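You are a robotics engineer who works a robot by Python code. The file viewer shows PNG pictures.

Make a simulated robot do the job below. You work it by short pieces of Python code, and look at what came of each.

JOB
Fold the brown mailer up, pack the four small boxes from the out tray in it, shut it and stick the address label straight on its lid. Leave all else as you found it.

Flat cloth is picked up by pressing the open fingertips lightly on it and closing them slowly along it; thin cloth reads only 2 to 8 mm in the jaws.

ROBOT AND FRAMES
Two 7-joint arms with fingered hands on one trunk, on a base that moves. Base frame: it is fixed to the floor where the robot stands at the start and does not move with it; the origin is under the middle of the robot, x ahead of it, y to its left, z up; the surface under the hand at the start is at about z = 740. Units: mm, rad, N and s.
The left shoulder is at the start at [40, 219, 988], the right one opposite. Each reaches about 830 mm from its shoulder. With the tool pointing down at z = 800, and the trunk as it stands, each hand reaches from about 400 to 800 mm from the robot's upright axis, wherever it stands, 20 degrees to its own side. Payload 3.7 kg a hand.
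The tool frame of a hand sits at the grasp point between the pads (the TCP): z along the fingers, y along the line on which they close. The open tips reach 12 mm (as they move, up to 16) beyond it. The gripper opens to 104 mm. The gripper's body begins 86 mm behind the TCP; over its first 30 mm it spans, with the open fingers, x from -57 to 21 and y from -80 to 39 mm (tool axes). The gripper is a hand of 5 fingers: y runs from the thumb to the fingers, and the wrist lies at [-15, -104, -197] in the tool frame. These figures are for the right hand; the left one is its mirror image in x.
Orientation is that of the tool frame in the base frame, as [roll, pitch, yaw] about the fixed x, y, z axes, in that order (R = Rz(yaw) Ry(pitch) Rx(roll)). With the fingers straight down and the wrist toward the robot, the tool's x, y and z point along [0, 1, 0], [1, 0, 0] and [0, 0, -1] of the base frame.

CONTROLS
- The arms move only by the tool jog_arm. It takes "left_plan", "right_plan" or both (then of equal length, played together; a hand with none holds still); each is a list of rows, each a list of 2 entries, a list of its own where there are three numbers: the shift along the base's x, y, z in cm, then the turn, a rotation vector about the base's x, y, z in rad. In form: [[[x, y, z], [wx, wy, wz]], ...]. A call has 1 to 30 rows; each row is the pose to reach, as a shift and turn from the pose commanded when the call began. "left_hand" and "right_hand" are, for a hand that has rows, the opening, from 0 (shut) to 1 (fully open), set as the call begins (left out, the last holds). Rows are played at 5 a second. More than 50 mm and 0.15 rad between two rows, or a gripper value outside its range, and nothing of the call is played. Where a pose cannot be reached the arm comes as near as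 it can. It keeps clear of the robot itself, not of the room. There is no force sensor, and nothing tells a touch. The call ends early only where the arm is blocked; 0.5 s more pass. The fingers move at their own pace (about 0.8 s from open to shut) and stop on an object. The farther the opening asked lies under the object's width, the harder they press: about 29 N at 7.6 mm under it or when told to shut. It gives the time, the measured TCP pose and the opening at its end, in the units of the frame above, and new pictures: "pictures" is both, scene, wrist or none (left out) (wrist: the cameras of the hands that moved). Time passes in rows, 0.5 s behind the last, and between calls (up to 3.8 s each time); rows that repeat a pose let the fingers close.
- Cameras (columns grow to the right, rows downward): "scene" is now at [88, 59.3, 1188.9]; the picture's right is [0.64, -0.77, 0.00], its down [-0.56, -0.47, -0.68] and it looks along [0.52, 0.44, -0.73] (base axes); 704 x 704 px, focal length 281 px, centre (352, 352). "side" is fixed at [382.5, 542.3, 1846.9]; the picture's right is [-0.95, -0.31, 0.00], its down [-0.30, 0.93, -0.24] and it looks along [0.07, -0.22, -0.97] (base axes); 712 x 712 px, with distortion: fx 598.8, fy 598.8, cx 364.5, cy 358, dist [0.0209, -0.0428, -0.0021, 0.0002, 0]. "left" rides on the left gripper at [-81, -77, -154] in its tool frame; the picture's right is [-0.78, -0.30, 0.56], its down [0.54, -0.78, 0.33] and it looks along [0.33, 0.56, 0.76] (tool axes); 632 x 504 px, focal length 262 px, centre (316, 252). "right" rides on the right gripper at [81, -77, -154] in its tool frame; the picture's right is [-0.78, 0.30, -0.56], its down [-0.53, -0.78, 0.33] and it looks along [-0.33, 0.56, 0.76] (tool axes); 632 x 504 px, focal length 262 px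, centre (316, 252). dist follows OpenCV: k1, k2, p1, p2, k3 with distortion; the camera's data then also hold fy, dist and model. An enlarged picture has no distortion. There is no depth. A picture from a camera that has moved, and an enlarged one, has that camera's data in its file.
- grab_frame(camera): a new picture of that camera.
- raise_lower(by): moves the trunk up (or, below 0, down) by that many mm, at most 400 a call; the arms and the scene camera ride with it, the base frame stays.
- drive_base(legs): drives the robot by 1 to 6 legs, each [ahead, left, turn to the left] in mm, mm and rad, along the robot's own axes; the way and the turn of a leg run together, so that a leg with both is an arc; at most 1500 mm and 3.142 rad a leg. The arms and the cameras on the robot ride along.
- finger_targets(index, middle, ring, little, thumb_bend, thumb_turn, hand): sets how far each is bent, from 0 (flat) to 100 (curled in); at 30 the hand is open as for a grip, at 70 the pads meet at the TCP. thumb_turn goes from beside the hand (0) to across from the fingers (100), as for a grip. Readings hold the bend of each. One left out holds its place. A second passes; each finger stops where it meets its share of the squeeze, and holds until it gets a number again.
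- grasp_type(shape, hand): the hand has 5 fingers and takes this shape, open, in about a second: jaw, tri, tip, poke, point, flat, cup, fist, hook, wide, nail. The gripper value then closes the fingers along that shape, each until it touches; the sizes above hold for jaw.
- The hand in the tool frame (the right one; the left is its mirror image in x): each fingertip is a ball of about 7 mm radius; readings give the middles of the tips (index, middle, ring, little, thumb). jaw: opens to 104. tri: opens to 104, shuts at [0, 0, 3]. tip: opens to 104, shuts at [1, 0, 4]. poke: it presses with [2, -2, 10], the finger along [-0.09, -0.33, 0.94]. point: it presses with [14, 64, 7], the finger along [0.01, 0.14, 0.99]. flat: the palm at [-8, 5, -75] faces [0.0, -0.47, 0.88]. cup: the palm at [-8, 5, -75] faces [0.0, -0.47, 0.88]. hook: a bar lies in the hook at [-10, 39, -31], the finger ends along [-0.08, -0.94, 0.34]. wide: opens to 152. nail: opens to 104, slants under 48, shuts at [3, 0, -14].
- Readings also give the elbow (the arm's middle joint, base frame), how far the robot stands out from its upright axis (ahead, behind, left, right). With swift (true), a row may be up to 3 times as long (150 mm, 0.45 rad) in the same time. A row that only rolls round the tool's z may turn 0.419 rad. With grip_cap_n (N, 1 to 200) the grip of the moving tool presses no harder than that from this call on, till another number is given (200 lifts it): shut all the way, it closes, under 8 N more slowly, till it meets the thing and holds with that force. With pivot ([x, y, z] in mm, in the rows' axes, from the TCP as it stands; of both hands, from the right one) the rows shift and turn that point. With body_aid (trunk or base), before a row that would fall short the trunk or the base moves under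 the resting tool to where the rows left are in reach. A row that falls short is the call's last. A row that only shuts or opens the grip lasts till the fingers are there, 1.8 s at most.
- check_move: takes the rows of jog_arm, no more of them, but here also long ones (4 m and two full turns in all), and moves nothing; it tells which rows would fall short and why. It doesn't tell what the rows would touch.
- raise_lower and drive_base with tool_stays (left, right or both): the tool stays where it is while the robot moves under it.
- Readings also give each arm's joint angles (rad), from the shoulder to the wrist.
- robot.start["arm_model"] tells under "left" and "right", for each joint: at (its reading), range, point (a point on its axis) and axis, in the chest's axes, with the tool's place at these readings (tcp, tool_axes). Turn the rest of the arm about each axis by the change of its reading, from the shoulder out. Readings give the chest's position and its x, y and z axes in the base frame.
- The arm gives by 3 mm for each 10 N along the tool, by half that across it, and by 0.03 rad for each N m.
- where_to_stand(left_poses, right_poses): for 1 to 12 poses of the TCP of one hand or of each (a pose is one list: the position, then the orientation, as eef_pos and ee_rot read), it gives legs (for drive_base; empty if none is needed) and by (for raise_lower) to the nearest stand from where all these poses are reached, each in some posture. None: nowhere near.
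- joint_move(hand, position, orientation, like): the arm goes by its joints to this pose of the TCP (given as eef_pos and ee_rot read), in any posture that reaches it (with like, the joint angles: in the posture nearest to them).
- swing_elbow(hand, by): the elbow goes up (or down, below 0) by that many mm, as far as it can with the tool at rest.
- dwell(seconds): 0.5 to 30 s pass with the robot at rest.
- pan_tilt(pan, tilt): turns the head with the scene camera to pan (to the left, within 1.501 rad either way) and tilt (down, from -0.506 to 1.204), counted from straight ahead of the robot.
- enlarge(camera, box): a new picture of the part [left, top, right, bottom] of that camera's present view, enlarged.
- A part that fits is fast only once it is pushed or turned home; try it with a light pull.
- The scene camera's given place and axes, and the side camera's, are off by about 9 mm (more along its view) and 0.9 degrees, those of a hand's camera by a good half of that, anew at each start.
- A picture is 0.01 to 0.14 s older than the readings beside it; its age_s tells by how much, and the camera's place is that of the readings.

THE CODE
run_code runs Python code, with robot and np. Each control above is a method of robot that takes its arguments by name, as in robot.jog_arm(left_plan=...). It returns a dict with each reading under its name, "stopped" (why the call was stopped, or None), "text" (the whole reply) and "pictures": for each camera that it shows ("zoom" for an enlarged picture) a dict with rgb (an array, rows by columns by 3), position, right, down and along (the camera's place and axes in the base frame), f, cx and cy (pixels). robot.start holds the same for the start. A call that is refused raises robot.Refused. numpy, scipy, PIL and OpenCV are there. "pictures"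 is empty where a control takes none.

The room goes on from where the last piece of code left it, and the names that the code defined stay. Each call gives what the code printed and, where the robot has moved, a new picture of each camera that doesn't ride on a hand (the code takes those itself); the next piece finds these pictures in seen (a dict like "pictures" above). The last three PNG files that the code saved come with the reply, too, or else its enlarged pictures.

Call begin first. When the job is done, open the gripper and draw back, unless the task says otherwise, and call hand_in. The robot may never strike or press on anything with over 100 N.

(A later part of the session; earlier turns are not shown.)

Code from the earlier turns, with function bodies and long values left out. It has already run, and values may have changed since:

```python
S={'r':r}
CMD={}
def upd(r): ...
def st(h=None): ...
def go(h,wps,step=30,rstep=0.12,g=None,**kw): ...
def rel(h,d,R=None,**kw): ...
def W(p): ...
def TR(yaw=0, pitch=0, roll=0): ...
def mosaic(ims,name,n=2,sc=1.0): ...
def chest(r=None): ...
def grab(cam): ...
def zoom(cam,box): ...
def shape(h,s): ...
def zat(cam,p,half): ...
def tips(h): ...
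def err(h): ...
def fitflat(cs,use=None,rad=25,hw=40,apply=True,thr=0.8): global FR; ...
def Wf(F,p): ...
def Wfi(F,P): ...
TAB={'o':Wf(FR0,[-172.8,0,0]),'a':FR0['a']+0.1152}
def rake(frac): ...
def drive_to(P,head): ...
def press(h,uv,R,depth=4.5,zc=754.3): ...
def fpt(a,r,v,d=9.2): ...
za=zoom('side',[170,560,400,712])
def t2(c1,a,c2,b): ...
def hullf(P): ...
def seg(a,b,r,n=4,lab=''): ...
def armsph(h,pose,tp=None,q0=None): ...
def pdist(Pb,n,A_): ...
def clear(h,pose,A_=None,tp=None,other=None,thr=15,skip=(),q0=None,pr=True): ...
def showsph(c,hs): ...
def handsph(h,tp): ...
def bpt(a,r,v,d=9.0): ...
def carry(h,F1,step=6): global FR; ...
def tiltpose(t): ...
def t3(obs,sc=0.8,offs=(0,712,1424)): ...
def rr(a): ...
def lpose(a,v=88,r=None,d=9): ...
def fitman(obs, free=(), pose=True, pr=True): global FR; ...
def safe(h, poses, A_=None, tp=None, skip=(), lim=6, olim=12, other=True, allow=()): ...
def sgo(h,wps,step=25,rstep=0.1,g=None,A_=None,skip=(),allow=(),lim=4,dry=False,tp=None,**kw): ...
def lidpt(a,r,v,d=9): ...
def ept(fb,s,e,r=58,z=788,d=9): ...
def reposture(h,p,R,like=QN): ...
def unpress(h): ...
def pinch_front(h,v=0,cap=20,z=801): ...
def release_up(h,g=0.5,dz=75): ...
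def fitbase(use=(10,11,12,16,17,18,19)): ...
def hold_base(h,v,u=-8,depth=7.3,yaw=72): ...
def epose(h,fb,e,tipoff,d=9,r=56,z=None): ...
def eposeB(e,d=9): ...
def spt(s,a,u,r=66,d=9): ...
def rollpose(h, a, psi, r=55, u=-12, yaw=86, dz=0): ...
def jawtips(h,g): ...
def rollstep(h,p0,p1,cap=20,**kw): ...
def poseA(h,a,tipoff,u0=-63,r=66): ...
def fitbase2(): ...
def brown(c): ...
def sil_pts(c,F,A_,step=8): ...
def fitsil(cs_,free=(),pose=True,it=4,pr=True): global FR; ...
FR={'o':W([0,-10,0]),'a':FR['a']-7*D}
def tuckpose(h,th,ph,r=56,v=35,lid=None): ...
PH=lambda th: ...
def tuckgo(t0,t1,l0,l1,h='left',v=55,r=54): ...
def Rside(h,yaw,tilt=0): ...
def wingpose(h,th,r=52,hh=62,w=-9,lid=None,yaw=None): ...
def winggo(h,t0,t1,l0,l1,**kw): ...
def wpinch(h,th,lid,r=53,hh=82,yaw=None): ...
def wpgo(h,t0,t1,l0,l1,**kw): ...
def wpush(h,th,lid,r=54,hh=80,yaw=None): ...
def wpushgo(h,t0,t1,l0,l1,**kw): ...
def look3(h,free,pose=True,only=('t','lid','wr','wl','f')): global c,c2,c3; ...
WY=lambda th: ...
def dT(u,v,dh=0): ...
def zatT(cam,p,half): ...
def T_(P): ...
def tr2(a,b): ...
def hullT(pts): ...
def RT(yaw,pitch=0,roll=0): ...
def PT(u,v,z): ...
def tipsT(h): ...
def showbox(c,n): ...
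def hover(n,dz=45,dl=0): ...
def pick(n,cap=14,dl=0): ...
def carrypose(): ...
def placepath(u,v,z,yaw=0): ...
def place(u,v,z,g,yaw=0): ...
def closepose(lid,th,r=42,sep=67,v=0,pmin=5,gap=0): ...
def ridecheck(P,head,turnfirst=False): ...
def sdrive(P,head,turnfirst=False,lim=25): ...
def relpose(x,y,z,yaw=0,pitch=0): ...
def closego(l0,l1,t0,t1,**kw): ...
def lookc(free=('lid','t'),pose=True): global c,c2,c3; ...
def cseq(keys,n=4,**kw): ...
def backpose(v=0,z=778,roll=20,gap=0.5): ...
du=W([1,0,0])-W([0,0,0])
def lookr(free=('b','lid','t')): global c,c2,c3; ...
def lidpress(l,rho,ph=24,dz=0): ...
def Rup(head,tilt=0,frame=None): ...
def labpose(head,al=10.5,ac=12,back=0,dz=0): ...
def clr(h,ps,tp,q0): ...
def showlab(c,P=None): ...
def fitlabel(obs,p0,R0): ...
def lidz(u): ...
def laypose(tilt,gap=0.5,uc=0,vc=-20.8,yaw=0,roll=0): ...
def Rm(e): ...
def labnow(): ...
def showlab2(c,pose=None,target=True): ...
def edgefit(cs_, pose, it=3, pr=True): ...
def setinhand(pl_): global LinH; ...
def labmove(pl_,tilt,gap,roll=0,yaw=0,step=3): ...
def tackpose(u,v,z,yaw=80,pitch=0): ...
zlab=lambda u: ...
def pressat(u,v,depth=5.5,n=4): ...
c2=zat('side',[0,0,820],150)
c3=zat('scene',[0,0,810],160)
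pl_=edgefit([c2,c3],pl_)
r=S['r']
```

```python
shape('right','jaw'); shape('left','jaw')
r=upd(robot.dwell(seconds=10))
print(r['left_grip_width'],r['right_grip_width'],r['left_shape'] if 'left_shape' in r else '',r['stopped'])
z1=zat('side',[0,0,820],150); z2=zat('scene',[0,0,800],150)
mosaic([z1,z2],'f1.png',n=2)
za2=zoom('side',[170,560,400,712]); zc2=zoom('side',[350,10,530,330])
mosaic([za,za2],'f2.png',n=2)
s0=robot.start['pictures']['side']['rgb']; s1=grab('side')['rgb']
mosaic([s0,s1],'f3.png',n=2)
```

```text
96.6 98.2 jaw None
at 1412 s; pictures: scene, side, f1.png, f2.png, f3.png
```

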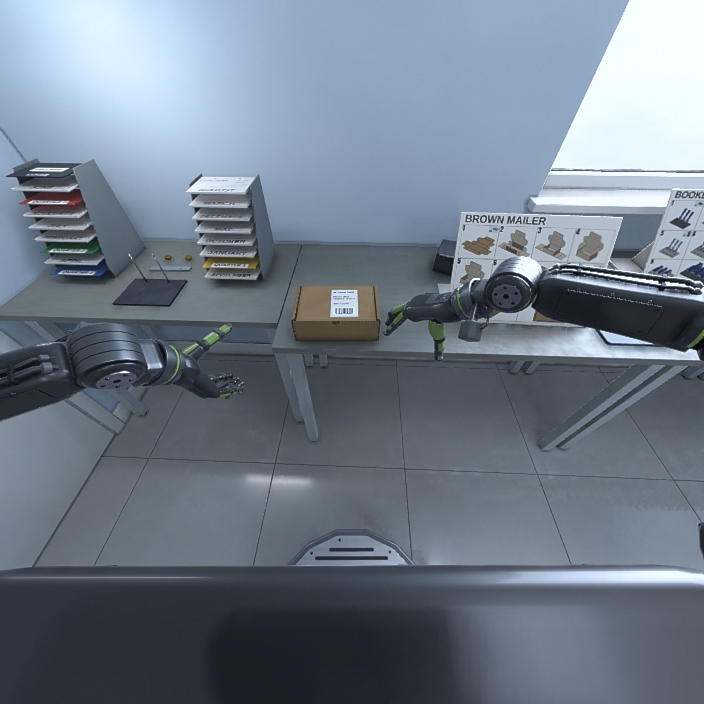

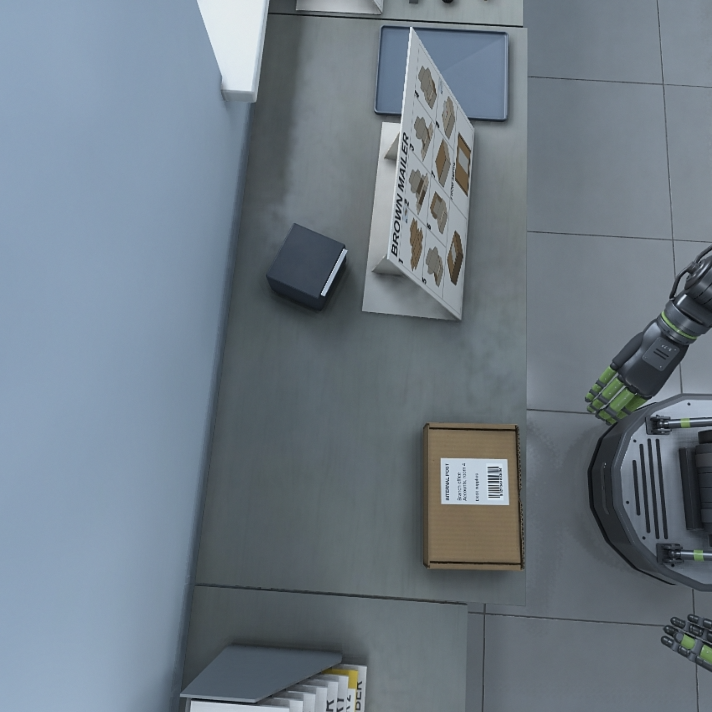

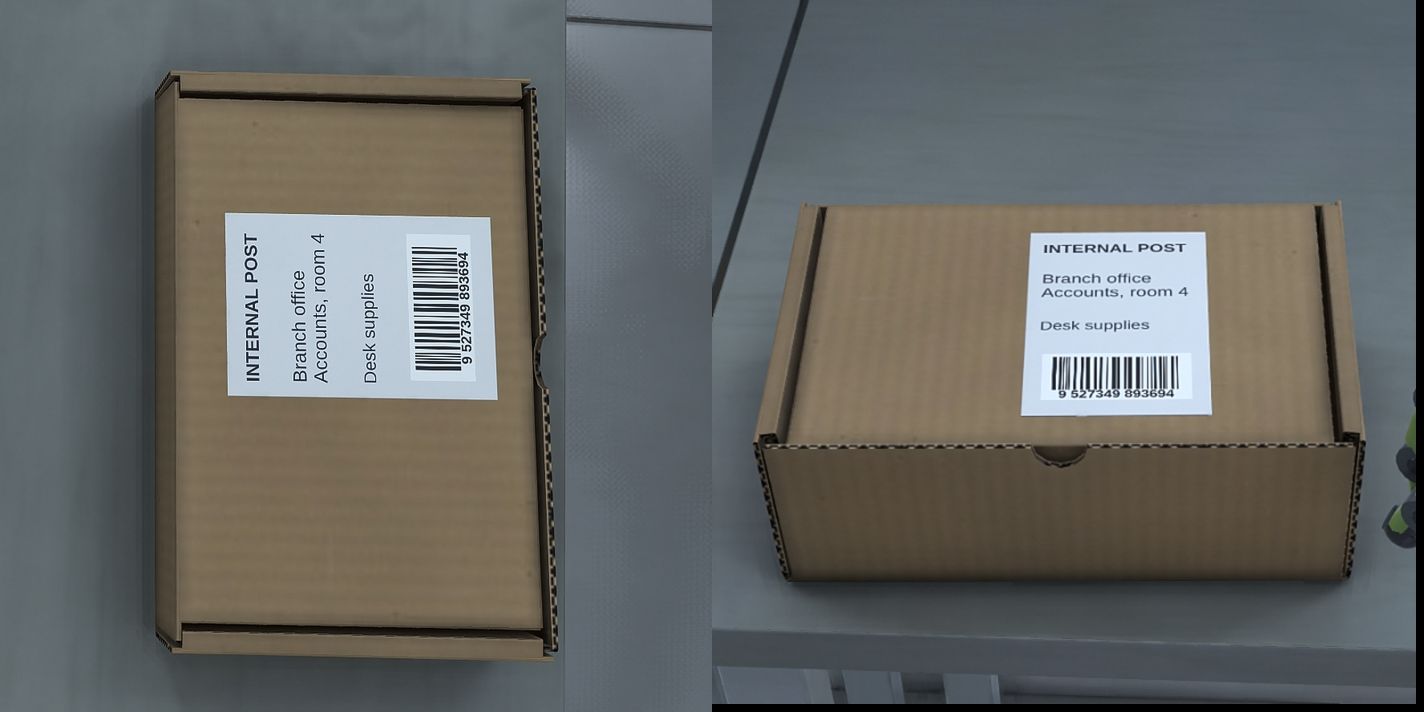

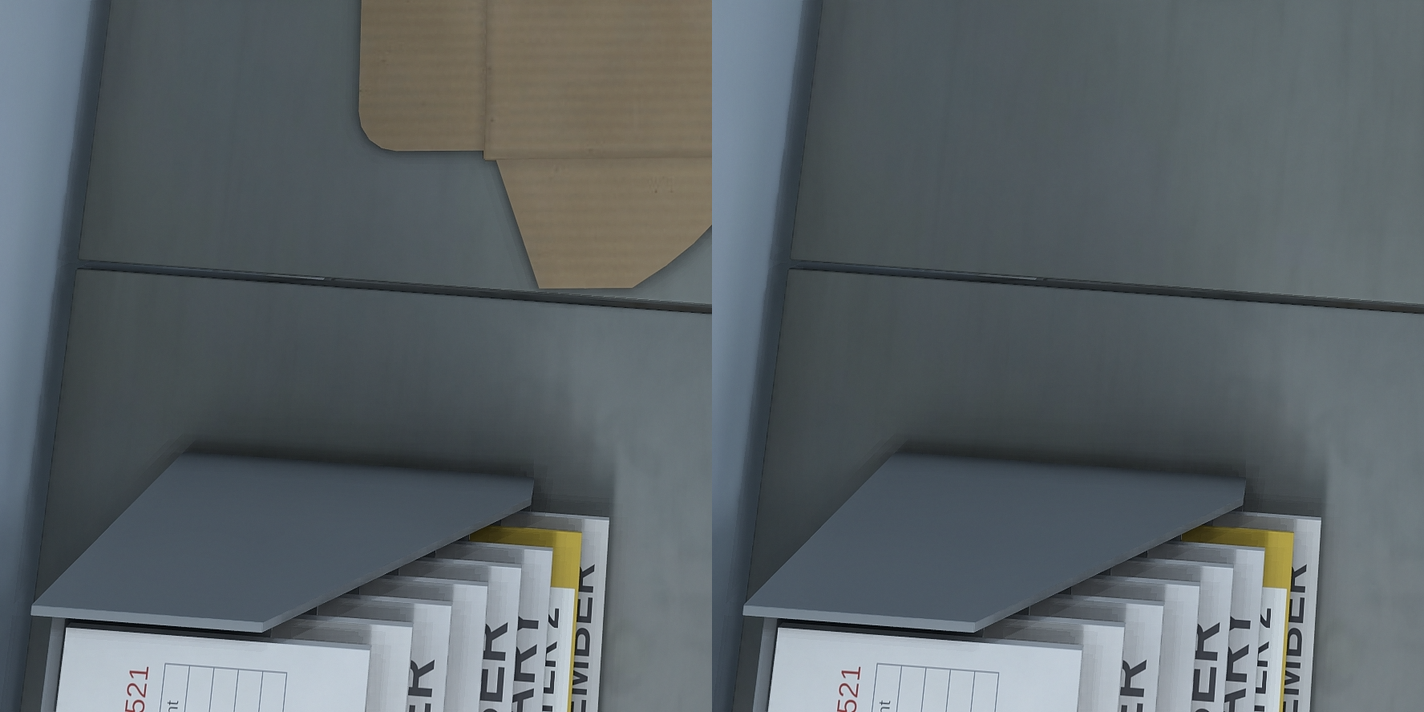

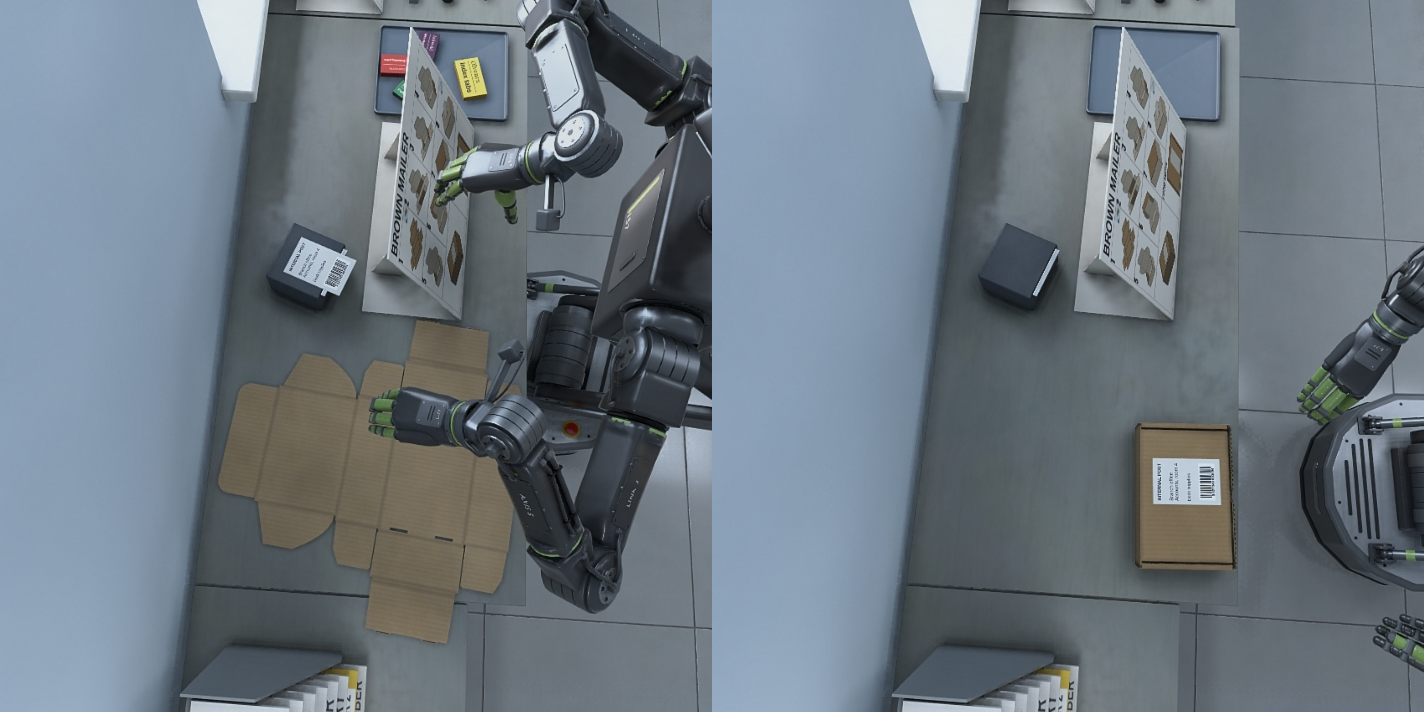

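Request:
hand_in()

```text
Handed in.
```

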